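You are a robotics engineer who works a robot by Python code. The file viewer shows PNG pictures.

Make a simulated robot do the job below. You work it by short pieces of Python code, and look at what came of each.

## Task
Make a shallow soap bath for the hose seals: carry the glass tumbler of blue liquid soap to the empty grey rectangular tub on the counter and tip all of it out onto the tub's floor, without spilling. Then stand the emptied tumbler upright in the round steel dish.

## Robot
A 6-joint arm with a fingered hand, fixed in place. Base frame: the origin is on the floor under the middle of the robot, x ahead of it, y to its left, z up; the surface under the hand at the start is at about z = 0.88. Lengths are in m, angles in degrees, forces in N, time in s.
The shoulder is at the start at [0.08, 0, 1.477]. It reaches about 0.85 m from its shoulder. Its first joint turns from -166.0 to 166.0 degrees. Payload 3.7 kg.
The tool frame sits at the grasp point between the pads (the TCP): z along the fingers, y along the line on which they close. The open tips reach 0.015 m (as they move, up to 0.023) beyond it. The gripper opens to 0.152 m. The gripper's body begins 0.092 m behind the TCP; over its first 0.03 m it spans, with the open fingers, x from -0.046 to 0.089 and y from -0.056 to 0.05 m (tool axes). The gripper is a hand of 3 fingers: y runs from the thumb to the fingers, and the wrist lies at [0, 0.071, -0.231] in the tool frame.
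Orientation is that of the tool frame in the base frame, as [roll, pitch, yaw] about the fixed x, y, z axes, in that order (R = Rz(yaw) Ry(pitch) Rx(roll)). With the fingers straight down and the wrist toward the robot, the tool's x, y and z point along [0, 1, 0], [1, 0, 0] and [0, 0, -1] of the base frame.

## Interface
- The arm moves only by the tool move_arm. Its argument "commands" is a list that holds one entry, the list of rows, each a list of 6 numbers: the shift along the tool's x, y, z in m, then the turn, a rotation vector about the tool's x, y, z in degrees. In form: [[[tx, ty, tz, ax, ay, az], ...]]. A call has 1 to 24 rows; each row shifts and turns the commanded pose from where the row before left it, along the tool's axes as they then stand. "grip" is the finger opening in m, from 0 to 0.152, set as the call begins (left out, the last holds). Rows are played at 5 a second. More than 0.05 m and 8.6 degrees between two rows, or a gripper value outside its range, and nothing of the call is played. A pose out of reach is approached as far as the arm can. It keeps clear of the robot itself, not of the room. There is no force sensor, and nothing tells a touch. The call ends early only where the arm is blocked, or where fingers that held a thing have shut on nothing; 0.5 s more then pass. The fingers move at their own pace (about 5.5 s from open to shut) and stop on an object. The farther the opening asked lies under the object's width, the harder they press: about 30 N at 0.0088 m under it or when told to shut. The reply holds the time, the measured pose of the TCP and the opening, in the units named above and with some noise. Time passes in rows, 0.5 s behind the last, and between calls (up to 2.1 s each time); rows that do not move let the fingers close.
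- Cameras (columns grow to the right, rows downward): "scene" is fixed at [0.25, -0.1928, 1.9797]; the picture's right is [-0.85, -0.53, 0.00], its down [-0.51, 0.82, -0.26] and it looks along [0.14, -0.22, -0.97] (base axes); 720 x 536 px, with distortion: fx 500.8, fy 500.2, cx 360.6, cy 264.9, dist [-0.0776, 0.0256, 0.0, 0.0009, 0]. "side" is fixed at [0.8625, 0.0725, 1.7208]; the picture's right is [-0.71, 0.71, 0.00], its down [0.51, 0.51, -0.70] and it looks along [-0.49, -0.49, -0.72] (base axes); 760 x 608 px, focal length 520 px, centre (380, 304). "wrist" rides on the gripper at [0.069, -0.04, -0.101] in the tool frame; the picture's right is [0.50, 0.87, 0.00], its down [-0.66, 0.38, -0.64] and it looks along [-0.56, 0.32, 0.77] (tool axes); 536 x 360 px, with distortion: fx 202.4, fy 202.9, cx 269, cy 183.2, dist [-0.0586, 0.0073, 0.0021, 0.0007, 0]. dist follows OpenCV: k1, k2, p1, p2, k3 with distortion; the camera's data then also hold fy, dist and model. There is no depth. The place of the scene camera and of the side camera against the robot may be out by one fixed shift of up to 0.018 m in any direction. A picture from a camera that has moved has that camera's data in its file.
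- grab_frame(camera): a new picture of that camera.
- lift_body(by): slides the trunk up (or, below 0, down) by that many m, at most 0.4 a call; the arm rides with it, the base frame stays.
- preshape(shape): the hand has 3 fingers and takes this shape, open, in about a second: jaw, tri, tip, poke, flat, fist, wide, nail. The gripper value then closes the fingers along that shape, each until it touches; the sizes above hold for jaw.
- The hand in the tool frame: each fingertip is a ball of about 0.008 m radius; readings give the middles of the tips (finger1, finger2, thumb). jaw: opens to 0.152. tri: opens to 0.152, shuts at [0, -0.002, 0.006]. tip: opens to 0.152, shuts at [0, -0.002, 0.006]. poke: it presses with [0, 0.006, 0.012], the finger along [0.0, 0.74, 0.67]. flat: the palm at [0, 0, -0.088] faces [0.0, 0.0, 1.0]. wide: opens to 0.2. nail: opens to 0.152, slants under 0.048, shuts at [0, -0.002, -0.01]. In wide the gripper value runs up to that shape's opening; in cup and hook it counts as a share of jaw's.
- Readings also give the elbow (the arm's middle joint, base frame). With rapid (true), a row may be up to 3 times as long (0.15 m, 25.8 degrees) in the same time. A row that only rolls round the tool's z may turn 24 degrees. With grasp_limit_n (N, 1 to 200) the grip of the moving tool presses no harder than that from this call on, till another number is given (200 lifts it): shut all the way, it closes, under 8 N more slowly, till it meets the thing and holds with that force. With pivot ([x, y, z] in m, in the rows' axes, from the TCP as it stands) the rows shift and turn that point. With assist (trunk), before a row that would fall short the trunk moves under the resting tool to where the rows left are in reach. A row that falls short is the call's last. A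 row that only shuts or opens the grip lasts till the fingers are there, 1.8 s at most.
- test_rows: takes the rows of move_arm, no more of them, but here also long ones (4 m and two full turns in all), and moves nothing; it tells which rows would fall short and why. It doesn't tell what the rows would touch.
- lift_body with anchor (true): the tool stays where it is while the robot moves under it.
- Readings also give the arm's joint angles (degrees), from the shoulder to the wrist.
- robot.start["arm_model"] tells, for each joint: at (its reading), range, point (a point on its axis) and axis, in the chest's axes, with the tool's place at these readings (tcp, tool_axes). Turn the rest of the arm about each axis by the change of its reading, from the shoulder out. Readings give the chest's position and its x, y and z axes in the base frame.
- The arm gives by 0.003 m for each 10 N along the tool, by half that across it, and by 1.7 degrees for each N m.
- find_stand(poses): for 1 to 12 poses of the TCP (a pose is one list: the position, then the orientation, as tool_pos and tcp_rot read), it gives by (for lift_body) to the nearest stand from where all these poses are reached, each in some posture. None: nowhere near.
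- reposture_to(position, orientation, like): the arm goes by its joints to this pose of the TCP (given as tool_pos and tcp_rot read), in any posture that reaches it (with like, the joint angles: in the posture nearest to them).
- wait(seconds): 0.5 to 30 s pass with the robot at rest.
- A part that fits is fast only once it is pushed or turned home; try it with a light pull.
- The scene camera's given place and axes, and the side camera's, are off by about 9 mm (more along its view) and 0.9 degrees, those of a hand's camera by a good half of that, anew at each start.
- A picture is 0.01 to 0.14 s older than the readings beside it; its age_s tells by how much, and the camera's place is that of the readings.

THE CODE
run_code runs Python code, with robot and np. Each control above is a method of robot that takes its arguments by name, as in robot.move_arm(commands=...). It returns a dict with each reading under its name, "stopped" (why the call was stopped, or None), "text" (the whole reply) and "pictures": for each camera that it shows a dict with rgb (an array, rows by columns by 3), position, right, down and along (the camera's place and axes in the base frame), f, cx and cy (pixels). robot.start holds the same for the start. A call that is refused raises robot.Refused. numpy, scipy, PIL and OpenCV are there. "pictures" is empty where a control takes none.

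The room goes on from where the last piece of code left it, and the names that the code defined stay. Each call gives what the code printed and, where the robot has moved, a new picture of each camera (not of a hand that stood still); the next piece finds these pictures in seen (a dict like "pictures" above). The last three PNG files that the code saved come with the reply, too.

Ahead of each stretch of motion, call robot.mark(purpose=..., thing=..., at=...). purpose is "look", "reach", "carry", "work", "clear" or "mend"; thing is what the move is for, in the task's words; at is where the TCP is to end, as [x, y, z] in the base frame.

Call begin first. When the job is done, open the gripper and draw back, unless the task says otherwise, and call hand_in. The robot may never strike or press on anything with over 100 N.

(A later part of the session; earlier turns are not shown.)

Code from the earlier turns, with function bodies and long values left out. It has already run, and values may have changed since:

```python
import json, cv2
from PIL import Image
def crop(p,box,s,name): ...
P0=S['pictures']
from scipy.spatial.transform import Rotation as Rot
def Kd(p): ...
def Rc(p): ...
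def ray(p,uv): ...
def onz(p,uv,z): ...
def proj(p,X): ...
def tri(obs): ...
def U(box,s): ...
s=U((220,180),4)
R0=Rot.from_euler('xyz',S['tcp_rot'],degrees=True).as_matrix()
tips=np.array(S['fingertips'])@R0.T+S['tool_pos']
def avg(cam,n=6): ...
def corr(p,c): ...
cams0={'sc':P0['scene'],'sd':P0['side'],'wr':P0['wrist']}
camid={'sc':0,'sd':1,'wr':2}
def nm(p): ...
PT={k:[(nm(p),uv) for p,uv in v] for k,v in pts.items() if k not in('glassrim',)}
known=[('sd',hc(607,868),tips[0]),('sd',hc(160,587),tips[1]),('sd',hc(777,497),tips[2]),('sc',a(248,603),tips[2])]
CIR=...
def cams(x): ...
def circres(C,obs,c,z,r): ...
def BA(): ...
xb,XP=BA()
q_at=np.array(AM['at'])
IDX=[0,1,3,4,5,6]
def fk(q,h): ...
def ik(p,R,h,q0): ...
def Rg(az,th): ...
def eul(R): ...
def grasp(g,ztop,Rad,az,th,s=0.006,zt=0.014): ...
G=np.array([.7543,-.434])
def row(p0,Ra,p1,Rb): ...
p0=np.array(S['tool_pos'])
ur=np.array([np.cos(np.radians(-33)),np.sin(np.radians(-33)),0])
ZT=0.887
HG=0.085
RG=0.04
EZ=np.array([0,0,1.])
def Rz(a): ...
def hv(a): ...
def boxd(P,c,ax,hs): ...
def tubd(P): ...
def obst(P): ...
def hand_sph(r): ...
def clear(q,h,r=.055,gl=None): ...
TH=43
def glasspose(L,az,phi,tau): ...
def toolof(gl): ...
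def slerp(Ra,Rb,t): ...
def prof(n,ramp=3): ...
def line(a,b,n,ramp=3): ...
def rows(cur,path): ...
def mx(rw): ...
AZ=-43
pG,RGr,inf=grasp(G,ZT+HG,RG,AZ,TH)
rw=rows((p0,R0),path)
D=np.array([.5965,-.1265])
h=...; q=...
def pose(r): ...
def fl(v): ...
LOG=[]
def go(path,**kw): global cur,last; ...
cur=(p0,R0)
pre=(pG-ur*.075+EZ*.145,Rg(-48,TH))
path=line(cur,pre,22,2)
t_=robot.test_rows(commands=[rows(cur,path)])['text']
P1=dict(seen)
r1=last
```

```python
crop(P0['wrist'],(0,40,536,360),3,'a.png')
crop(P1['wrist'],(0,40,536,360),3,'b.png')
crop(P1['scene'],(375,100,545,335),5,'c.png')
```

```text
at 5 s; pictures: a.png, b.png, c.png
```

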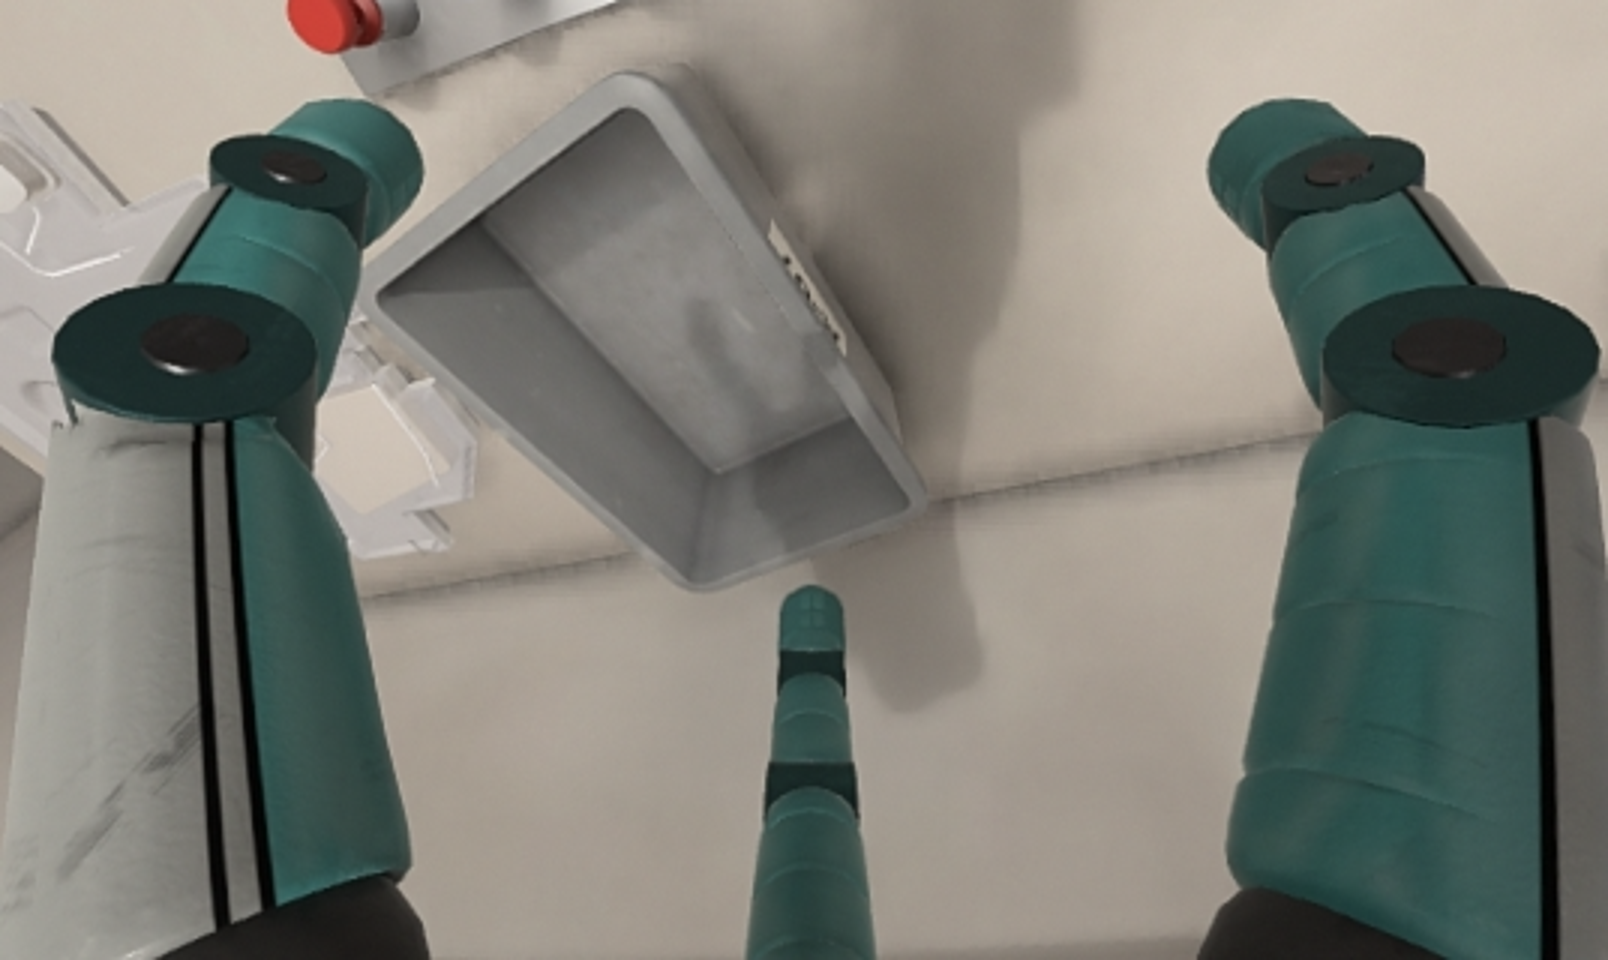

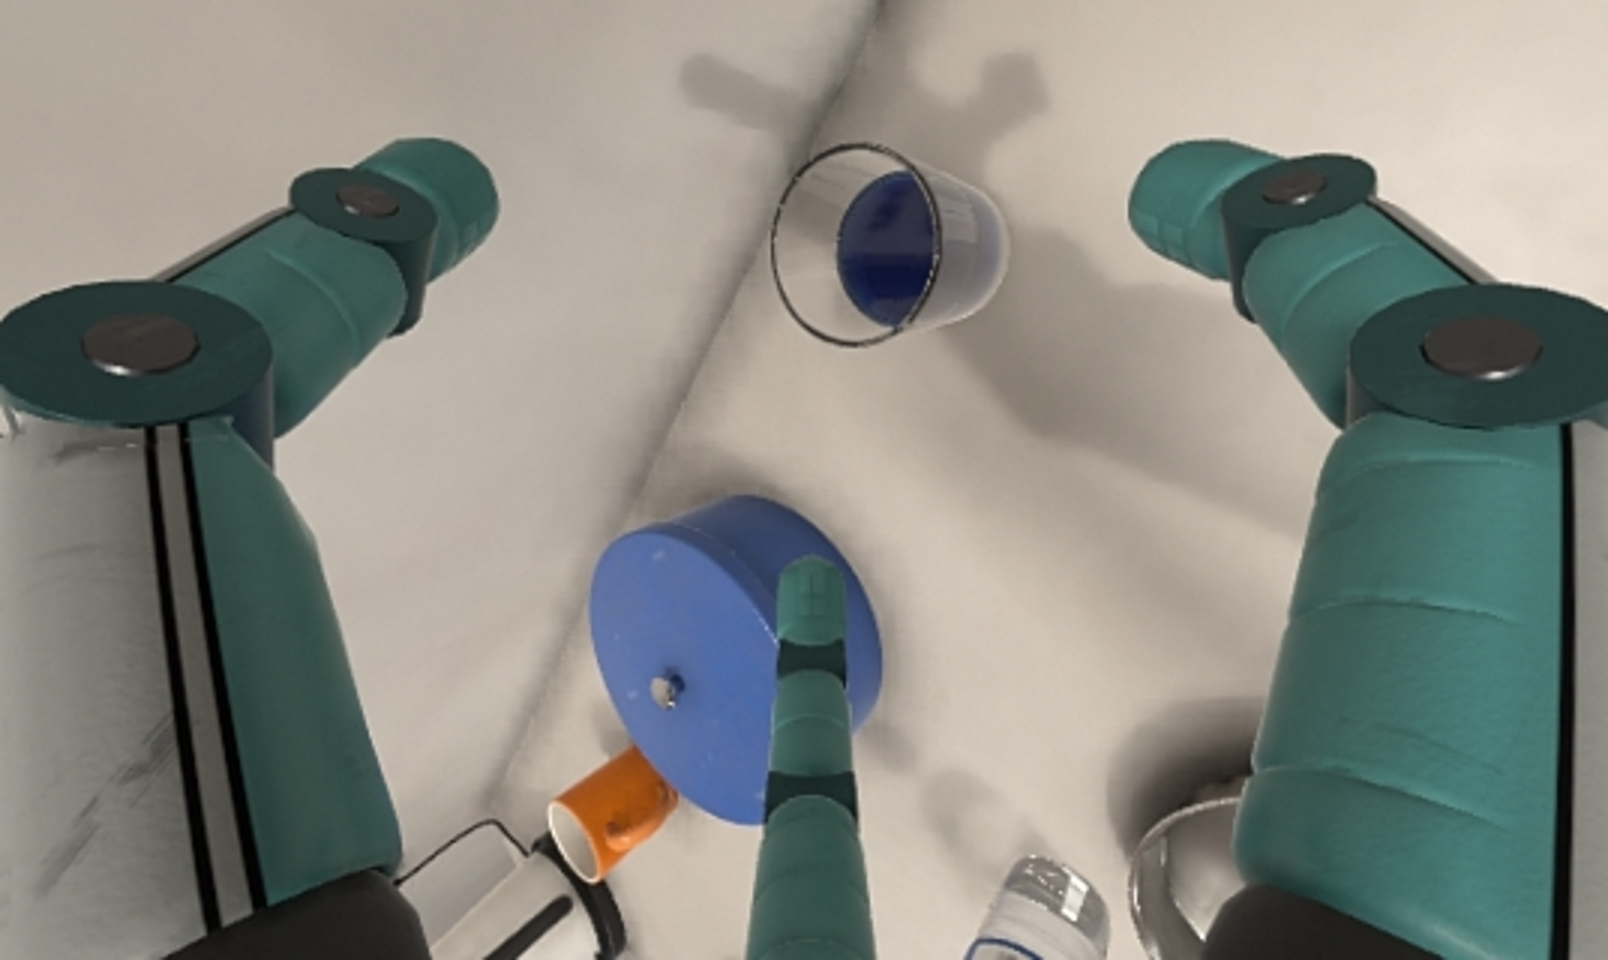

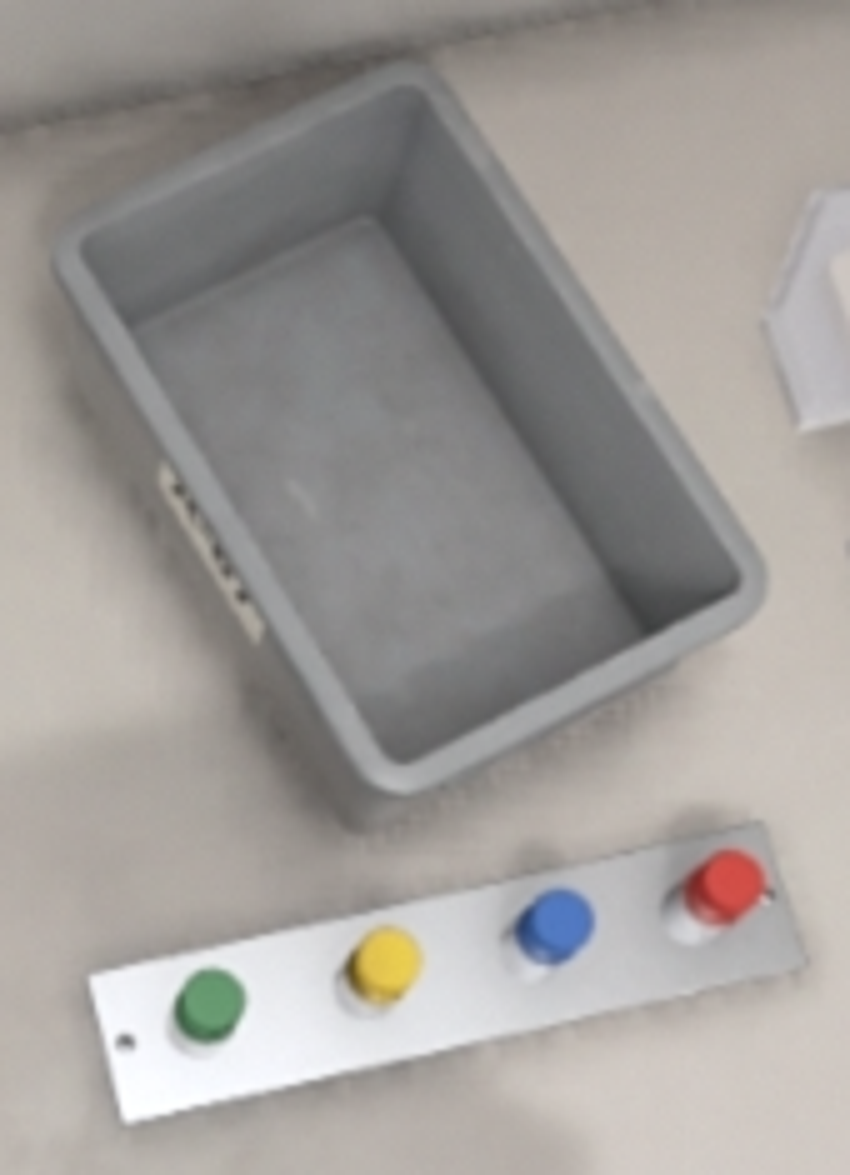

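```python
wa=U((245,75),10); sb=U((165,310),7); cc=U((185,135),10); wf=U((0,40),3); tb=U((375,100),5)
p1,R1=pose(r1); tips1=np.array(r1['fingertips'])@R1.T+p1
cams0['w1']=P1['wrist']; camid['w1']=2
C=cams(xb)
print('pred',(proj(C['sd'],tips1)+.5-[165,310])*7,(proj(C['sc'],tips1)+.5-[185,135])*10,(proj(P1['wrist'],tips1)+.5-[0,40])*3,(proj(P0['wrist'],tips)+.5-[0,40])*3)
known=known[:4]+[('sd',sb(122,376),tips1[2]),('sd',sb(514,870),tips1[1]),('sc',cc(337,128),tips1[2]),('sc',cc(776,600),tips1[0]),
 ('w1',wf(811,588),tips1[1]),('wr',wf(812,615),tips[1]),('w1',wf(440,196),tips1[2]),('w1',wf(1187,199),tips1[0]),('wr',wf(362,160),tips[2]),('wr',wf(1270,160),tips[0])]
CIR['rim']=[o for o in CIR['rim'] if o[0]!='w1']+[('w1',wa(*x)) for x in [(420,133),(330,150),(240,205),(160,320),(125,480),(145,610),(210,715),(300,780),(400,798),(500,772),(590,715),(660,590),(682,450),(660,320),(590,210),(510,153)]]
CIR['base']=[o for o in CIR['base'] if o[0]!='w1']+[('w1',wa(*x)) for x in [(870,325),(903,385),(920,470),(908,555),(868,630),(800,692)]]
CIR['liq']=[o for o in CIR['liq'] if o[0]!='w1']+[('w1',wa(*x)) for x in [(560,217),(470,245),(390,325),(338,480),(360,610),(430,700),(530,740),(805,450),(790,350)]]
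CIR['liqb']=[o for o in CIR['liqb'] if o[0]!='w1']+[('w1',wa(*x)) for x in [(830,315),(872,390),(886,480),(870,570),(820,645)]]
PT['tub_in_near_back'].append(('sc',tb(76,243))); PT['plate3'].append(('sc',tb(89,976)))
PT['green']=[('sc',tb(213,998)),('sd',s(766,459))]
PT['plate4']=[('sc',tb(126,1124)),('sd',s(830,602))]
PT['knob']=[('sc',(105.5,224.5)),('w1',wf(664,690))]
xb,XP=BA(); C=cams(xb)
for k,uv,Y in known: print(k,proj(C[k],Y)[0]-uv)
def onplane(p,uv,o_,n_):
    o,v=ray(p,uv); return o+v*((o_-o)@n_)/(v@n_)
for key,(pp,RR),L in [('wr',(p0,R0),[(294,166),(195,343),(1339,168),(1449,346)]),('w1',(p1,R1),[(368,200),(140,343),(1295,186),(1482,346)])]:
    for i,uv in enumerate(L):
        d=hv(270 if i<2 else 30); n_=hv(0 if i<2 else -60)
        X=RR.T@(onplane(C[key],wf(*uv),pp+RR@n_*.009,RR@n_)-pp); print(key,i,round(X@d,4),round(X[2],4))
```

```text
pred [[649.2928 374.3887]
 [514.6938 866.3123]
 [133.5341 382.2664]] [[771.7244 601.8825]
 [162.3231 703.583 ]
 [327.5012 137.8162]] [[1136.1662  236.6241]
 [ 801.0296  589.22  ]
 [ 465.2178  244.7588]] [[1214.2997  211.3503]
 [ 808.852   616.1759]
 [ 414.3608  214.4633]]
cost 49.50292062235785 293
[-0.0003  0.0035 -0.0046] [ 0.3526 -0.3919 -0.1668]
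[0.0081 0.0031 0.0165] [ 0.0052 -0.0648 -0.3126]
[-0.0019  0.0041  0.0121] [ 0.0159  0.1276 -0.206 ]
zt 0.8849 0.0018
gx 0.7543 0.0008
gy -0.4325 0.0005
H 0.0865 0.0016
Rr 0.0386 0.0002
Rb 0.0372 0.0008
hl 0.0413 0.0019
rl 0.0356 0.0004
hb 0.0095 0.0028
rb 0.0347 0.0011
dx 0.5948 0.0009
dy -0.1256 0.001
dh 0.0334 0.0022
dr 0.0753 0.0005
df 0.0635 0.0007
red [ 0.1038 -0.5842  0.9557]
blue [ 0.1554 -0.5314  0.9527]
yellow [ 0.2095 -0.4778  0.9513]
tub_in_far_front [ 0.1627 -0.6849  0.9972]
tub_in_near_front [ 0.2472 -0.5382  0.9972]
tub_in_far_back [ 0.3979 -0.8219  0.9972]
tub_in_near_back [ 0.4854 -0.6719  0.9972]
plate1 [ 0.0947 -0.6418  0.8887]
plate2 [ 0.0462 -0.5939  0.8879]
plate3 [ 0.3169 -0.4169  0.8887]
floor_far_back [ 0.3969 -0.8104  0.889 ]
floor_far_front [ 0.1709 -0.6823  0.8888]
cap [ 0.7163 -0.0539  1.0931]
dishc [ 0.5949 -0.1253  0.8872]
shelfcorner_top [ 0.6753 -0.3224  1.5066]
shelfcorner_bot [ 0.6767 -0.3223  1.4874]
green [ 0.264  -0.4239  0.9521]
plate4 [ 0.2687 -0.3695  0.8884]
knob [ 0.9206 -0.1976  0.9771]
sd [ 0.1707 -0.7981]
sd [ 1.0488 -0.5823]
sd [-0.4015  0.1455]
sc [-0.341  -0.4032]
sd [0.9226 0.1948]
sd [-0.8833 -1.078 ]
sc [-0.4413  0.2044]
sc [-0.1515 -0.4247]
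w1 [-1.8175 -0.7177]
wr [ 0.4851 -0.0306]
w1 [-1.5506  0.0321]
w1 [-0.7251 -2.7253]
wr [5.4974 0.5433]
wr [0.6317 0.9685]
wr 0 0.0809 -0.019
wr 1 0.0697 -0.0508
wr 2 0.0805 -0.016
wr 3 0.069 -0.0495
w1 0 0.0696 -0.0187
w1 1 0.0701 -0.0525
w1 2 0.0739 -0.0189
w1 3 0.0697 -0.0522
at 5 s; pictures: none, as the robot has not moved
```

```python
ZT=0.885; HG=0.0865; RG=0.0398; G=np.array([.7543,-.4325]); D=np.array([.5948,-.1255])
TC=np.mean([XP[k] for k in XP if k.startswith('tub_in')],0)
def grasp(g,ztop,az,th,s=0.006,gam=10):
    t=np.radians(th); ga_=np.radians(gam); r=0.054
    for _ in range(50):
        cy=r+s*np.sin(ga_)-.008*np.cos(ga_); cz=.006-s*np.cos(ga_)-.008*np.sin(ga_)
        tu=RG-cy*np.cos(t)-cz*np.sin(t); fu=tu-r/2*np.cos(t)+.006*np.sin(t)
        r=.5*r+.5*np.sqrt((.0383+.008)**2-fu**2)/.866
    tz=ztop-cy*np.sin(t)+cz*np.cos(t); fz=tz-r/2*np.sin(t)-.006*np.cos(t)
    return np.r_[g+hv(az)[:2]*tu,tz],Rg(az,th),dict(r=r,fu=fu,fz=fz,tu=tu)
q=np.array(last['joint angles'])
for h in (1.4,1.3,1.2,1.15,1.087):
    q,e=ik(*pre,h,q); print(h,q[IDX].round(0),round(e,4),clear(q,h)['counter'])
for az in (-39,-41):
  for th in (43,44,45,46):
    p,R,inf=grasp(G,ZT+HG,az,th); q,e=ik(p,R,h,q); W=fk(q,h)[2]
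    print(az,th,p,q[IDX].round(1),round(e,4),round(np.linalg.norm(W[5]-W[1]),4),{k:round(float(v),4) for k,v in inf.items()})
robot.mark(purpose='reach',thing='glass tumbler of blue liquid soap',at=fl(grasp(G,ZT+HG,-40,44)[0]))
last=robot.lift_body(by=-0.39,anchor=True); print(last['text'],last['stopped'])
```

```text
1.4 [  27.   45.   59.  -47.  -29. -135.] 0.0 ('f2', 0.169)
1.3 [  27.   50.   70.  -32.  -43. -153.] 0.0 ('upper', 0.163)
1.2 [  27.   60.   73.  -27.  -53. -161.] 0.0 ('upper', 0.113)
1.15 [  27.   66.   71.  -25.  -58. -163.] 0.0 ('upper', 0.096)
1.087 [  27.   74.   67.  -24.  -61. -165.] 0.0 ('upper', 0.082)
-39 43 [ 0.7599 -0.437   0.9393] [  30.6   74.8   29.   -22.4  -22.4 -158.1] 0.0 0.6017 {'r': 0.0527, 'fu': -0.008, 'fz': 0.917, 'tu': 0.0072}
-39 44 [ 0.7602 -0.4373  0.9386] [  30.6   73.6   30.9  -22.8  -22.1 -157.8] 0.0 0.6003 {'r': 0.0528, 'fu': -0.0072, 'fz': 0.916, 'tu': 0.0076}
-39 45 [ 0.7606 -0.4376  0.938 ] [  30.5   72.5   32.4  -23.5  -21.6 -157.3] 0.0 0.599 {'r': 0.053, 'fu': -0.0064, 'fz': 0.915, 'tu': 0.0081}
-39 46 [ 0.761  -0.4379  0.9373] [  30.5   71.5   33.7  -24.3  -20.9 -156.5] 0.0 0.5979 {'r': 0.0531, 'fu': -0.0055, 'fz': 0.9141, 'tu': 0.0086}
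-41 43 [ 0.7597 -0.4372  0.9393] [  29.9   75.6   27.2  -29.7  -22.6 -150.9] 0.0 0.6029 {'r': 0.0527, 'fu': -0.008, 'fz': 0.917, 'tu': 0.0072}
-41 44 [ 0.7601 -0.4375  0.9386] [  29.9   74.3   29.3  -30.1  -22.4 -150.6] 0.0 0.6015 {'r': 0.0528, 'fu': -0.0072, 'fz': 0.916, 'tu': 0.0076}
-41 45 [ 0.7604 -0.4378  0.938 ] [  29.9   73.1   30.9  -30.9  -22.  -150. ] 0.0 0.6003 {'r': 0.053, 'fu': -0.0064, 'fz': 0.915, 'tu': 0.0081}
-41 46 [ 0.7608 -0.4381  0.9373] [  29.8   72.1   32.3  -31.8  -21.5 -149.2] 0.0 0.5991 {'r': 0.0531, 'fu': -0.0055, 'fz': 0.9141, 'tu': 0.0086}
t: 11.0
tool_pos: [0.6919, -0.3921, 1.0903]
tcp_rot: [-137.1, -0.3, -138.1]
finger_gap: 0.1236
shape: jaw
fingertips: [[0.0615, 0.0351, 0.006], [-0.0618, 0.0344, 0.0059], [-0.0005, -0.0708, 0.005]]
joint angles: [26.7, 74.1, 0.0, 67.3, -24.3, -61.4, -165.2]
elbow: [0.3809, -0.1526, 1.0304]
trunk travel left (down, up): [-0.447, 0.393]
chest position: [0.0005, 0.0004, 1.088]
chest axes: [[1.0, 0.0, -0.0001], [0.0, 1.0, 0.0001], [0.0001, -0.0001, 1.0]] None
at 11 s; pictures: scene, wrist, side
```

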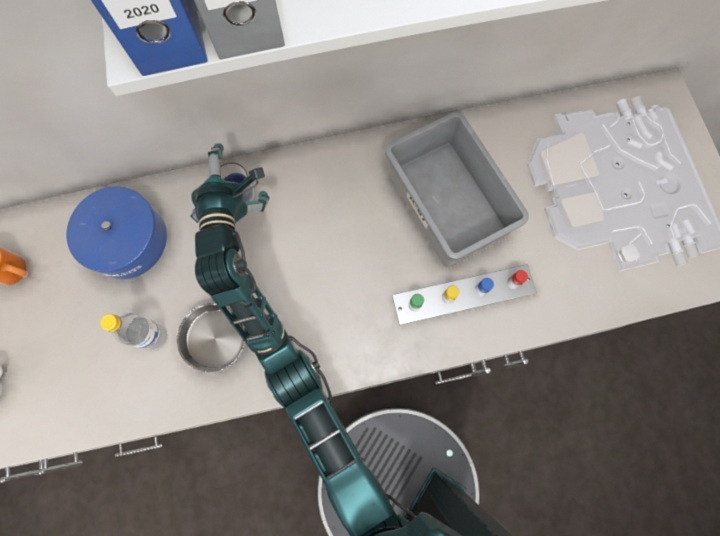

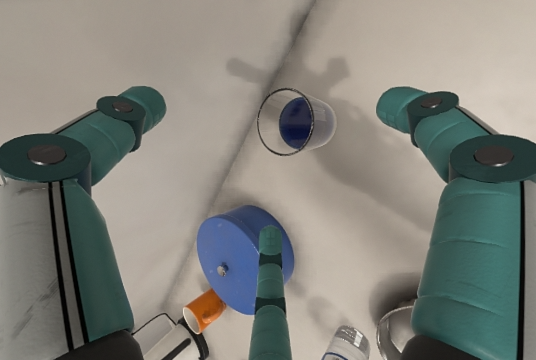

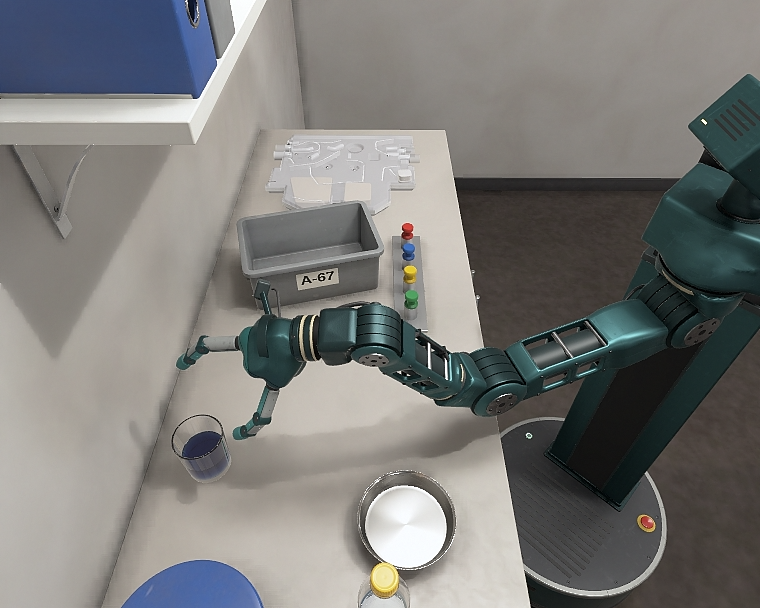

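```python
def hand_sph(r):
    L=[]
    for n,an in (('f1',30),('f2',150),('th',270)):
        d=hv(an); rd=np.interp(r,[.045,.0708,.084],[.052,.0717,.081])
        for rr,z,rad in [(r,.006,.0085),((r+rd)/2,-.006,.0085),(rd,-.018,.01),((rd+.069)/2,-.035,.009),(.069,-.051,.012),(.057,-.064,.011),(.046,-.076,.011),(.035,-.09,.013)]:
            L.append((n,np.r_[d[:2]*rr,z],rad))
    L+= [('palm',np.array([0,0,-.112]),.052),('neck',np.array([0,.008,-.155]),.038),('neck',np.array([0,.035,-.188]),.042),('wrist',np.array([0,.071,-.231]),.055),('cam',np.array([.075,-.044,-.11]),.021)]
    return [l[0] for l in L],np.array([l[1] for l in L]),np.array([l[2] for l in L])
def glassclear(P_,r,gp):
    N,Pn,rad=hand_sph(r); X=Pn@P_[1].T+P_[0]-gp
    d=np.c_[np.linalg.norm(X[:,:2],axis=1)-RG,np.abs(X[:,2]-HG/2)-HG/2]
    d=np.linalg.norm(np.maximum(d,0),axis=1)+np.minimum(d.max(1),0)-rad; d[N.index('palm')]+=.027; i=d.argmin(); return N[i],round(float(d[i]),4)
def bez(pts_,Ra,Rb,n,ramp=3):
    out=[]
    for t in prof(n,ramp):
        Q=[np.array(x) for x in pts_]
        while len(Q)>1: Q=[Q[i]*(1-t)+Q[i+1]*t for i in range(len(Q)-1)]
        out.append((Q[0],slerp(Ra,Rb,t)))
    return out
AZ,TH=-40,43.5
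pG,RGr,inf=grasp(G,ZT+HG,AZ,TH)
near=pG-RGr[:,2]*.02
path=bez([cur[0],pG-RGr[:,2]*.06+EZ*.01,near],cur[1],RGr,11)
q=np.array(last['joint angles']); h=last['chest position'][2]; ok=True
for P_ in path:
    q,e=ik(*P_,h,q); c=clear(q,h,.0708); gc=glassclear(P_,.0708,np.r_[G,ZT]); ok&=gc[1]>.008 and e<1e-3
    print(q[IDX].round(0),round(e,4),gc,c['wall'],c['counter'])
t_=robot.test_rows(commands=[rows(cur,path+[(pG+ur*.002,RGr)])])['text']; print(t_)
if ok and t_.startswith('every'):
    robot.mark(purpose='reach',thing='glass tumbler of blue liquid soap',at=fl(pG))
    go(path)
```

```text
[  27.   74.   67.  -24.  -60. -165.] 0.0 ('f2', 0.0955) ('th', 0.106) ('upper', 0.079)
[  27.   73.   66.  -24.  -58. -165.] 0.0 ('f2', 0.0842) ('th', 0.101) ('upper', 0.073)
[  27.   71.   65.  -23.  -56. -164.] 0.0 ('f2', 0.0686) ('th', 0.094) ('upper', 0.065)
[  28.   70.   62.  -23.  -52. -163.] 0.0 ('f2', 0.0509) ('th', 0.086) ('upper', 0.057)
[  28.   69.   60.  -22.  -48. -163.] 0.0 ('f2', 0.0376) ('th', 0.077) ('upper', 0.052)
[  28.   69.   57.  -22.  -44. -162.] 0.0 ('f2', 0.0306) ('th', 0.069) ('upper', 0.049)
[  29.   68.   53.  -21.  -41. -162.] 0.0 ('f2', 0.0268) ('th', 0.061) ('upper', 0.048)
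[  29.   69.   50.  -20.  -37. -162.] 0.0 ('f2', 0.0235) ('th', 0.054) ('f1', 0.048)
[  30.   69.   46.  -20.  -34. -162.] 0.0 ('f2', 0.0212) ('th', 0.049) ('f1', 0.039)
[  30.   70.   44.  -20.  -32. -162.] 0.0 ('f2', 0.0198) ('th', 0.045) ('f1', 0.034)
[  30.   70.   43.  -20.  -31. -162.] 0.0 ('f1', 0.0191) ('th', 0.043) ('f1', 0.031)
every row is in reach
fingertips at the last pose, as now bent (base frame): [[0.706, -0.47, 0.91], [0.784, -0.376, 0.91], [0.804, -0.473, 0.983]]
t: 13.6
tool_pos: [0.7478, -0.4279, 0.9528]
tcp_rot: [-136.6, -0.1, -130.1]
finger_gap: 0.1236
shape: jaw
fingertips: [[0.0615, 0.0351, 0.006], [-0.0618, 0.0344, 0.0059], [-0.0005, -0.0708, 0.005]]
joint angles: [29.9, 69.3, 0.0, 43.7, -19.7, -31.2, -161.8]
elbow: [0.3656, -0.1644, 1.0015]
joints allow a turn about the tool's z of: [40.0, 0.0]
trunk travel left (down, up): [-0.447, 0.393]
chest position: [0.0004, 0.0003, 1.0881]
chest axes: [[1.0, 0.0, 0.0], [0.0, 1.0, 0.0002], [0.0, -0.0002, 1.0]]
err [-0.0016  0.0005 -0.0007] [-0.1001  0.1414  0.0038] stopped None
at 14 s; pictures: scene, wrist, side
```

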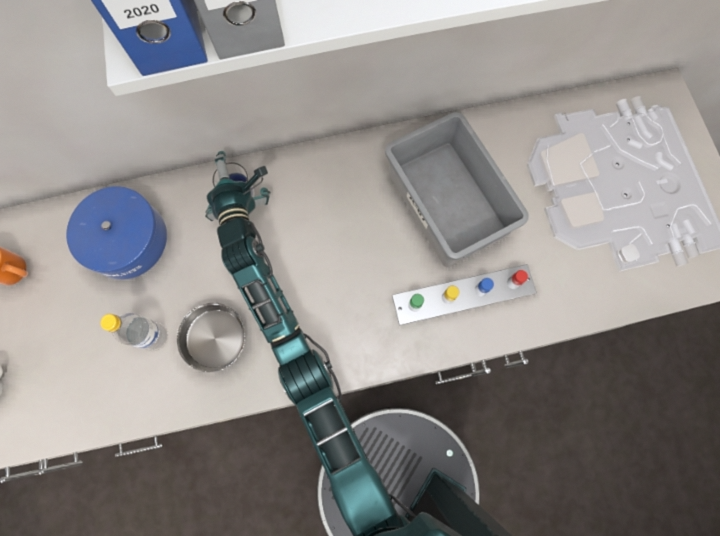

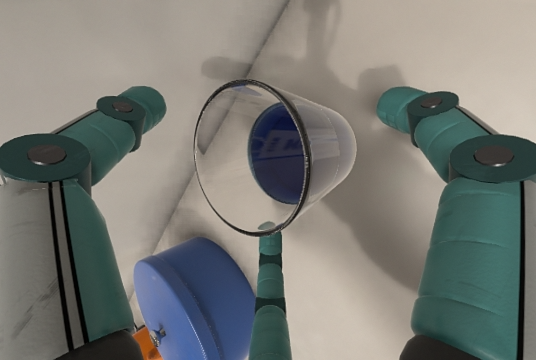

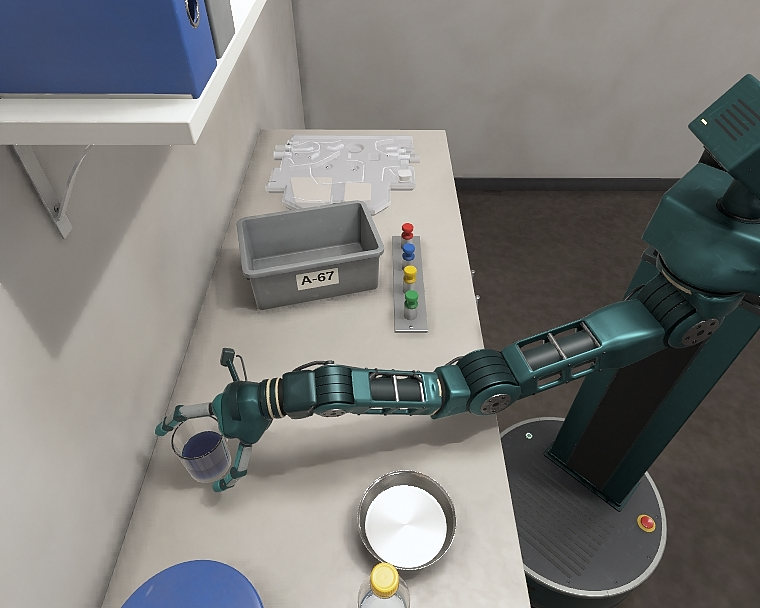

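```python
P2=dict(seen); r2=last
def CAM(p,name): return corr(p,xb[{'scene':0,'side':6,'wrist':12}[name]:][:6])
def overlay(p,name,box,s_,fn,gl=None,extra=None):
    c=CAM(p,name); im=np.array(Image.fromarray(p['rgb']).crop(box).resize(((box[2]-box[0])*s_,(box[3]-box[1])*s_),Image.BICUBIC))
    X=[]
    if gl is not None:
        for an in range(0,360,10): X+=[gl[0]+gl[1]@(hv(an)*xb[22]+EZ*HG),gl[0]+gl[1]@(hv(an)*xb[23])]
    if extra is not None: X+=list(extra)
    for uv in (proj(c,np.array(X))+.5-box[:2])*s_: cv2.circle(im,(int(uv[0]),int(uv[1])),2,(255,0,0),-1)
    Image.fromarray(im).save(fn)
def tipsof(r): p,R=pose(r); return np.array(r['fingertips'])@R.T+p
overlay(P2['wrist'],'wrist',(180,65,370,255),5,'a.png',(np.r_[G,ZT],np.eye(3)),tipsof(r2))
overlay(P2['side'],'side',(145,340,285,500),6,'b.png',None,list(tipsof(r2))+[CAM(P2['wrist'],'wrist')['position'],P2['wrist']['position']])
overlay(P2['scene'],'scene',(195,140,285,230),10,'c.png',None,list(tipsof(r2))+[CAM(P2['wrist'],'wrist')['position'],P2['wrist']['position']])
```

```text
at 14 s; pictures: a.png, b.png, c.png
```

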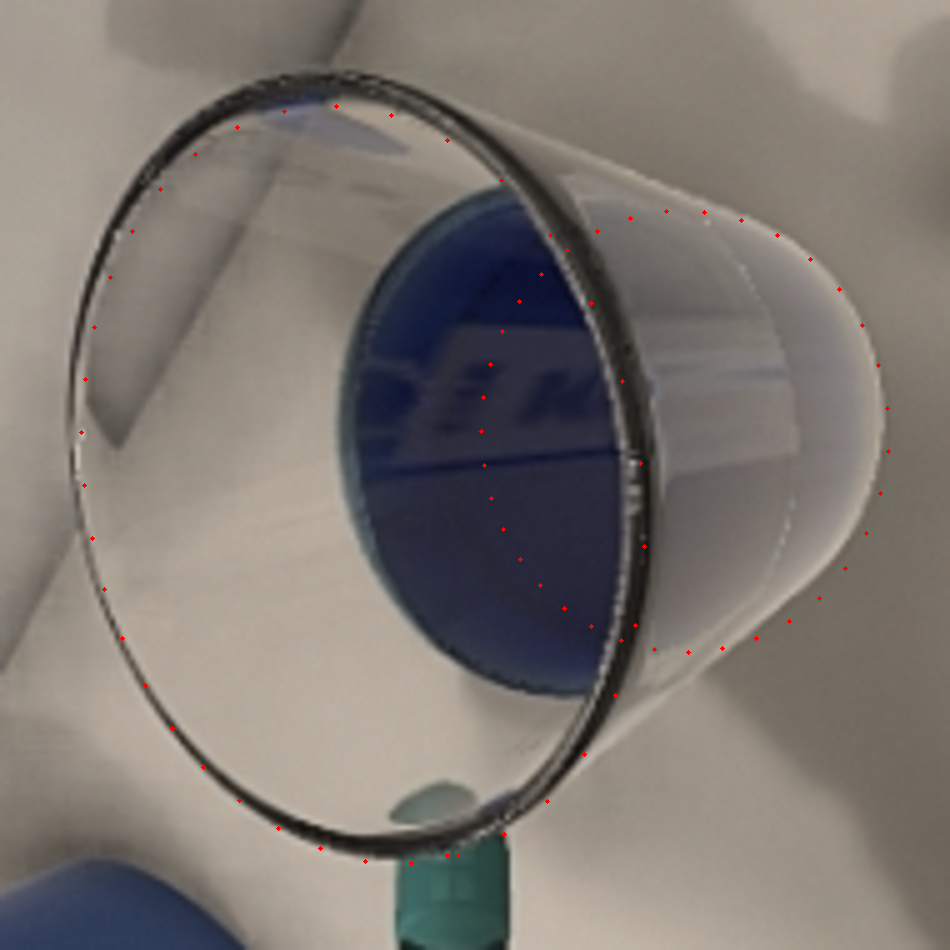

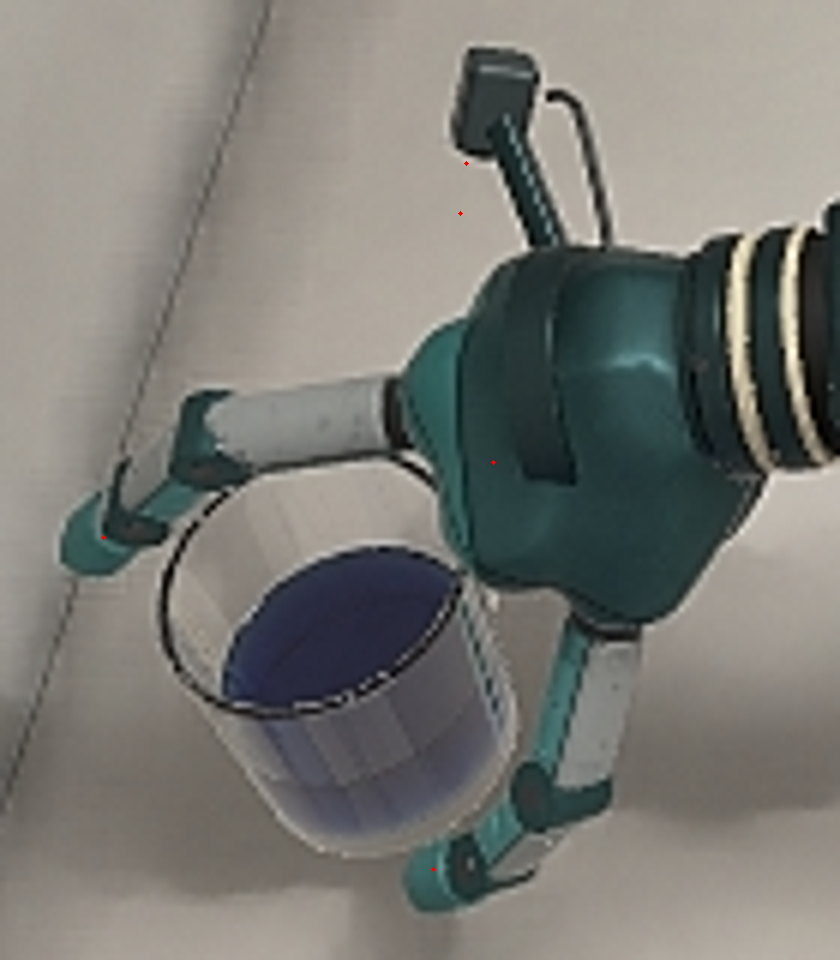

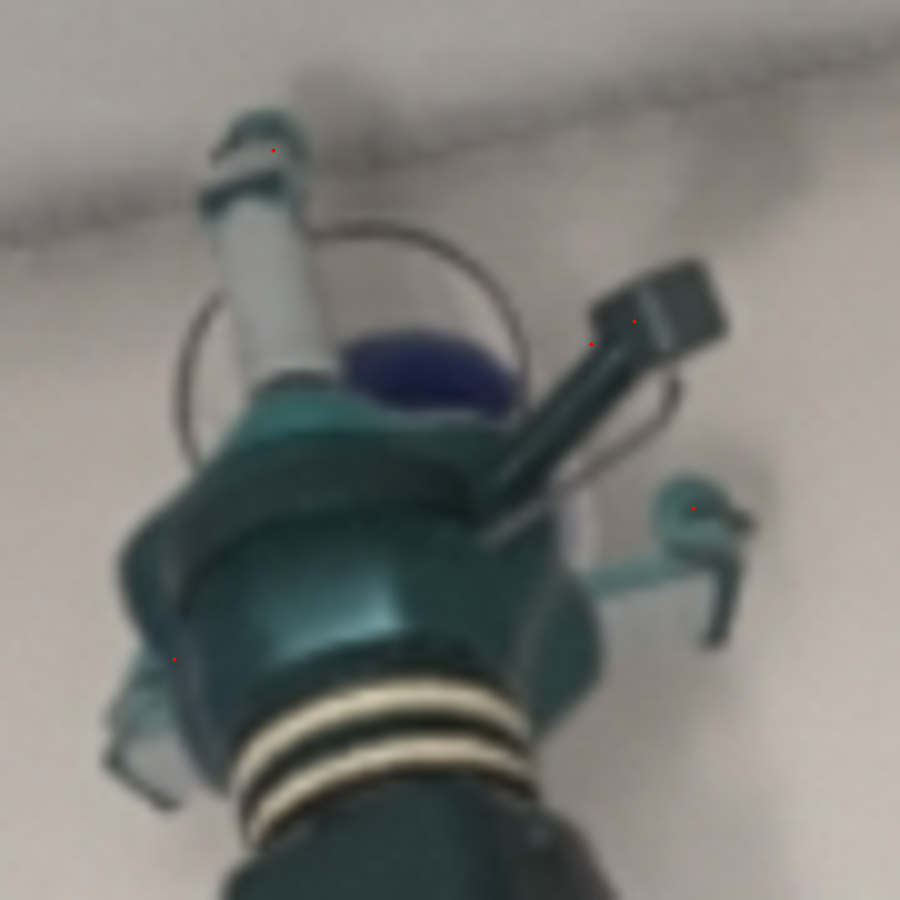

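```python
w2=U((180,65),5); s2=U((145,340),6); c2=U((195,140),10); tips2=tipsof(r2)
cams0['w2']=P2['wrist']; camid['w2']=2
known=known[:14]+[('sd',s2(94,542),tips2[2]),('sd',s2(435,880),tips2[1]),('sc',c2(267,151),tips2[2]),('sc',c2(692,511),tips2[0])]
CIR['rim']=[o for o in CIR['rim'] if o[0]!='w2']+[('w2',w2(*x)) for x in [(330,82),(240,102),(160,170),(100,270),(75,400),(83,540),(125,660),(200,765),(290,827),(390,847),(480,828),(560,765),(615,660),(638,520),(625,370),(575,245),(500,155),(420,102)]]
CIR['base']=[o for o in CIR['base'] if o[0]!='w2']+[('w2',w2(*x)) for x in [(840,285),(870,340),(884,410),(875,485),(842,552)]]
CIR['liq']=[o for o in CIR['liq'] if o[0]!='w2']+[('w2',w2(*x)) for x in [(490,187),(420,225),(365,300),(338,410),(352,520),(410,630),(490,683),(570,697),(735,255),(780,340),(797,440),(785,540)]]
xb,XP=BA(); C=cams(xb)
for k,uv,Y in known: print(k,proj(C[k],Y)[0]-uv)
print([ (onz(C['w2'],w2(*x),xb[18]+xb[21]-.001)[:2]-xb[19:21]).__pow__(2).sum()**.5 for x in [(330,70),(390,859),(653,520),(69,400)]])
HG=xb[21]
overlay(P2['wrist'],'wrist',(180,65,370,255),5,'a.png',(np.r_[xb[19:21],xb[18]],np.eye(3)),tipsof(r2))
```

```text
cost 81.68242995699802 336
[-0.0039  0.0045 -0.0061] [ 0.389  -0.1952  0.1099]
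[0.0042 0.0039 0.0164] [ 0.0697  0.1916 -0.1054]
[-0.0011  0.0055  0.0126] [ 0.6085 -0.0714 -0.2918]
zt 0.8852 0.0016
gx 0.754 0.0004
gy -0.4341 0.0002
H 0.087 0.0016
Rr 0.0386 0.0002
Rb 0.0365 0.0005
hl 0.0412 0.0016
rl 0.0361 0.0003
hb 0.0088 0.0029
rb 0.0343 0.001
dx 0.5961 0.0008
dy -0.1264 0.0008
dh 0.0336 0.0023
dr 0.0753 0.0005
df 0.0635 0.0006
red [ 0.1023 -0.5826  0.9563]
blue [ 0.1541 -0.5298  0.9535]
yellow [ 0.2084 -0.4762  0.9521]
tub_in_far_front [ 0.1612 -0.6838  0.9972]
tub_in_near_front [ 0.2462 -0.5372  0.9972]
tub_in_far_back [ 0.3959 -0.8212  0.9972]
tub_in_near_back [ 0.4838 -0.6715  0.9972]
plate1 [ 0.0926 -0.64    0.8891]
plate2 [ 0.044  -0.592   0.8885]
plate3 [ 0.3158 -0.4155  0.8892]
floor_far_back [ 0.3947 -0.8082  0.8893]
floor_far_front [ 0.169  -0.6803  0.8891]
cap [ 0.7182 -0.0553  1.0937]
dishc [ 0.5961 -0.1262  0.8875]
shelfcorner_top [ 0.6765 -0.3226  1.507 ]
shelfcorner_bot [ 0.6779 -0.3226  1.4878]
green [ 0.2636 -0.4228  0.9528]
plate4 [ 0.2685 -0.3686  0.8888]
knob [ 0.9223 -0.1997  0.9753]
sd [-0.1431 -0.6644]
sd [ 0.4235 -0.2501]
sd [-1.1151  0.2966]
sc [-0.3516 -1.1212]
sd [1.3043 0.9727]
sd [-0.143  -0.4174]
sc [-0.7186  0.7711]
sc [-0.315  -0.0619]
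w1 [-2.235  -0.0411]
wr [0.1241 0.8156]
w1 [-2.2179 -0.7734]
w1 [-1.2928 -3.5389]
wr [ 4.9898 -0.2359]
wr [0.1429 0.1071]
sd [1.7149 0.3517]
sd [ 0.2832 -0.7568]
sc [0.1511 0.5312]
sc [-0.2731  0.2046]
[np.float64(0.039838579742079064), np.float64(0.03972849924387123), np.float64(0.03931704223546849), np.float64(0.041365211390587436)]
at 14 s; pictures: a.png
```

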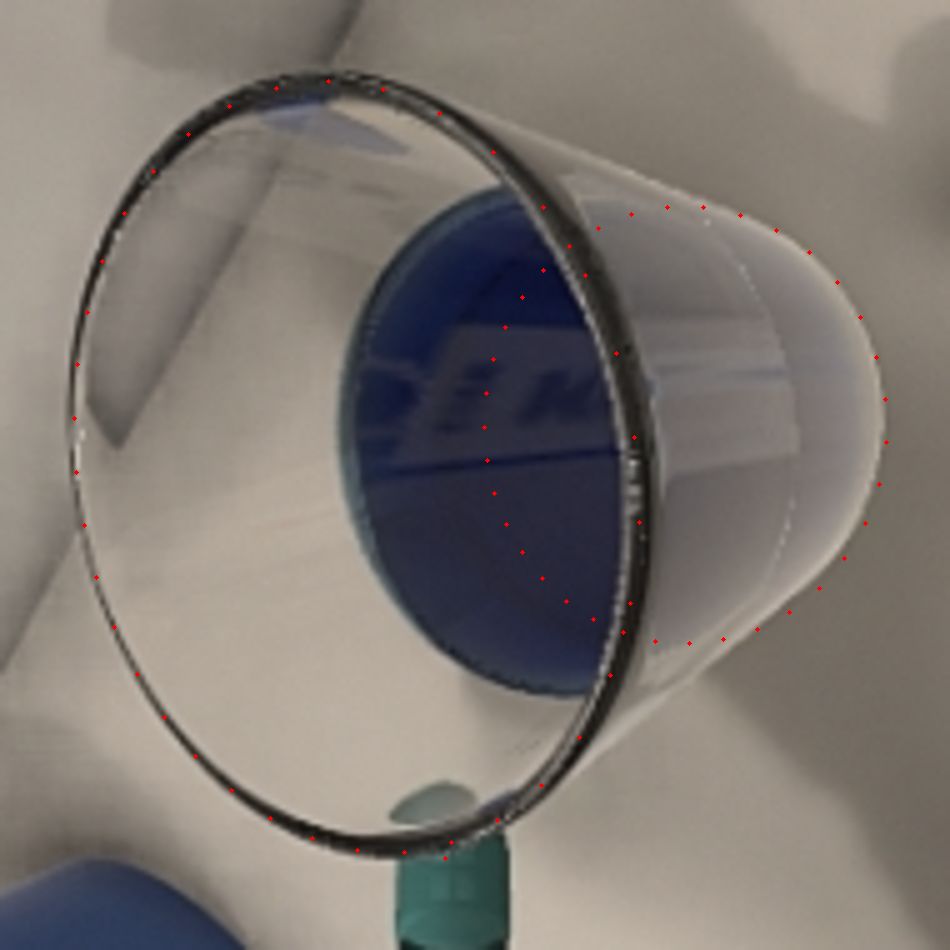

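```python
G=xb[19:21].copy(); ZT=xb[18]; HG=xb[21]; D=xb[28:30].copy(); TC=np.mean([XP[k] for k in XP if k.startswith('tub_in')],0)
pG,RGr,inf=grasp(G,ZT+HG,AZ,TH); print(pG,inf)
tgt=(pG+np.array([.001,-.0004,.0004]),RGr)
path=line(cur,tgt,4,1); print(glassclear((pG,RGr),.06,np.r_[G,ZT]))
t_=robot.test_rows(commands=[rows(cur,path)])['text']; print(t_)
if t_.startswith('every'):
    robot.mark(purpose='reach',thing='glass tumbler of blue liquid soap',at=fl(pG))
    r3=go(path,grip=.104); P3=r3['pictures']; print(list(P3))
    overlay(P3['wrist'],'wrist',(100,60,430,300),4,'a.png',(np.r_[G,ZT],np.eye(3)),tipsof(r3))
    crop(P3['side'],(145,380,265,510),8,'b.png')
```

```text
[ 0.7596 -0.4388  0.9396] {'r': np.float64(0.052738917689295055), 'fu': np.float64(-0.007600480381702129), 'fz': np.float64(0.9171101974542626), 'tu': np.float64(0.007397121787505956)}
('f1', 0.0047)
every row is in reach
fingertips at the last pose, as now bent (base frame): [[0.705, -0.471, 0.911], [0.783, -0.377, 0.911], [0.803, -0.473, 0.984]]
t: 14.9
tool_pos: [0.7607, -0.4383, 0.9394]
tcp_rot: [-136.6, 0.0, -130.0]
finger_gap: 0.099
shape: jaw
fingertips: [[0.047, 0.0275, 0.006], [-0.0462, 0.0263, 0.0056], [-0.0004, -0.0595, 0.0067]]
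joint angles: [30.2, 74.2, 0.0, 29.6, -26.2, -22.5, -154.5]
elbow: [0.372, -0.1693, 1.0303]
joints allow a turn about the tool's z of: [0.0, 0.0]
trunk travel left (down, up): [-0.447, 0.393]
chest position: [0.0005, 0.0004, 1.0881]
chest axes: [[1.0, 0.0, -0.0001], [0.0, 1.0, 0.0001], [0.0001, -0.0001, 1.0]]
err [ 0.0001  0.0009 -0.0006] [-0.1 -0.  -0. ] stopped None
[]
Traceback (most recent call last):
  File "code19", line 10, in <module>
    overlay(P3['wrist'],'wrist',(100,60,430,300),4,'a.png',(np.r_[G,ZT],np.eye(3)),tipsof(r3))
            ~~^^^^^^^^^
KeyError: 'wrist'
at 15 s; pictures: scene, wrist, side
```

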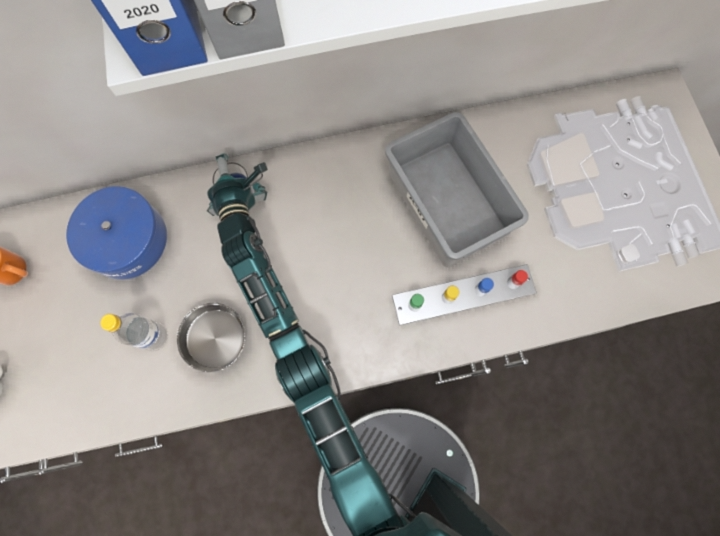

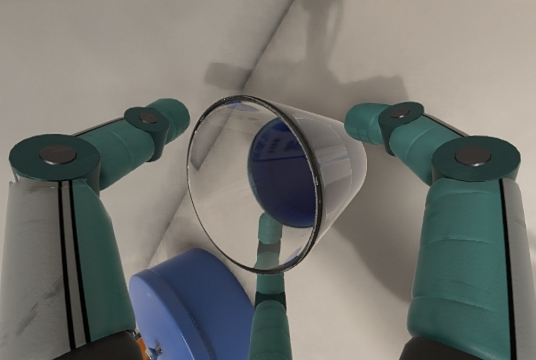

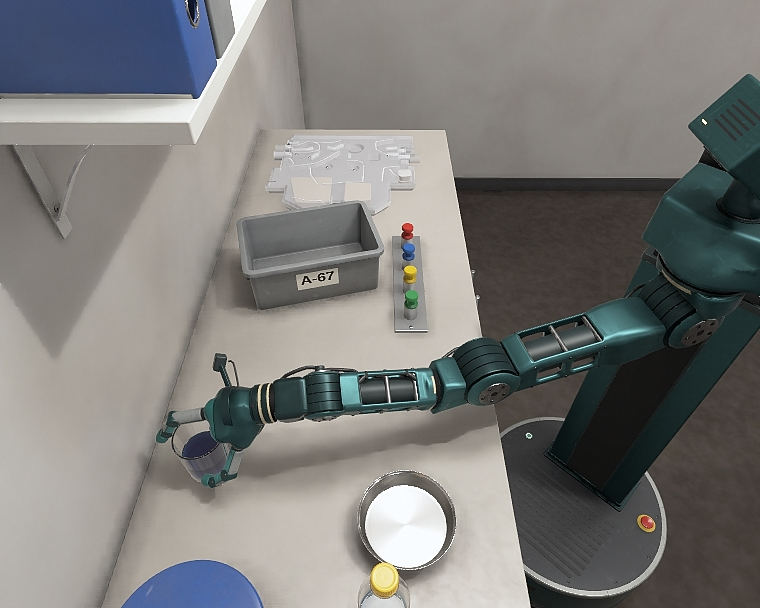

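```python
def snap(): return {c:robot.grab_frame(camera=c)['pictures'][c] for c in ('wrist','side','scene')}
P3=snap()
g_=robot.grab_frame(camera='wrist'); print({k:v for k,v in g_.items() if k!='pictures'})
t_=robot.test_rows(commands=[[[0,0,0,0,0,0]]]); print({k:v for k,v in t_.items() if k!='pictures'}); print(tipsof(r3))
overlay(P3['wrist'],'wrist',(100,60,430,300),4,'a.png',(np.r_[G,ZT],np.eye(3)),tipsof(r3))
overlay(P3['side'],'side',(145,380,265,510),8,'b.png',(np.r_[G,ZT],np.eye(3)),tipsof(r3))
overlay(P3['scene'],'scene',(195,140,285,230),10,'c.png',(np.r_[G,ZT],np.eye(3)),tipsof(r3))
```

```text
{'stopped': None, 'text': 'taken', 'taken': ''}
{'stopped': None, 'text': 'every row is in reach\nfingertips at the last pose, as now bent (base frame): [[0.718, -0.464, 0.917], [0.779, -0.391, 0.917], [0.796, -0.468, 0.976]]', 'every row is in reach': '', 'fingertips at the last pose, as now bent (base frame)': [[0.718, -0.464, 0.917], [0.779, -0.391, 0.917], [0.796, -0.468, 0.976]]}
[[ 0.7183 -0.4641  0.9161]
 [ 0.7787 -0.3931  0.9173]
 [ 0.7976 -0.4687  0.9754]]
at 15 s; pictures: scene, wrist, side, a.png, b.png, c.png
```

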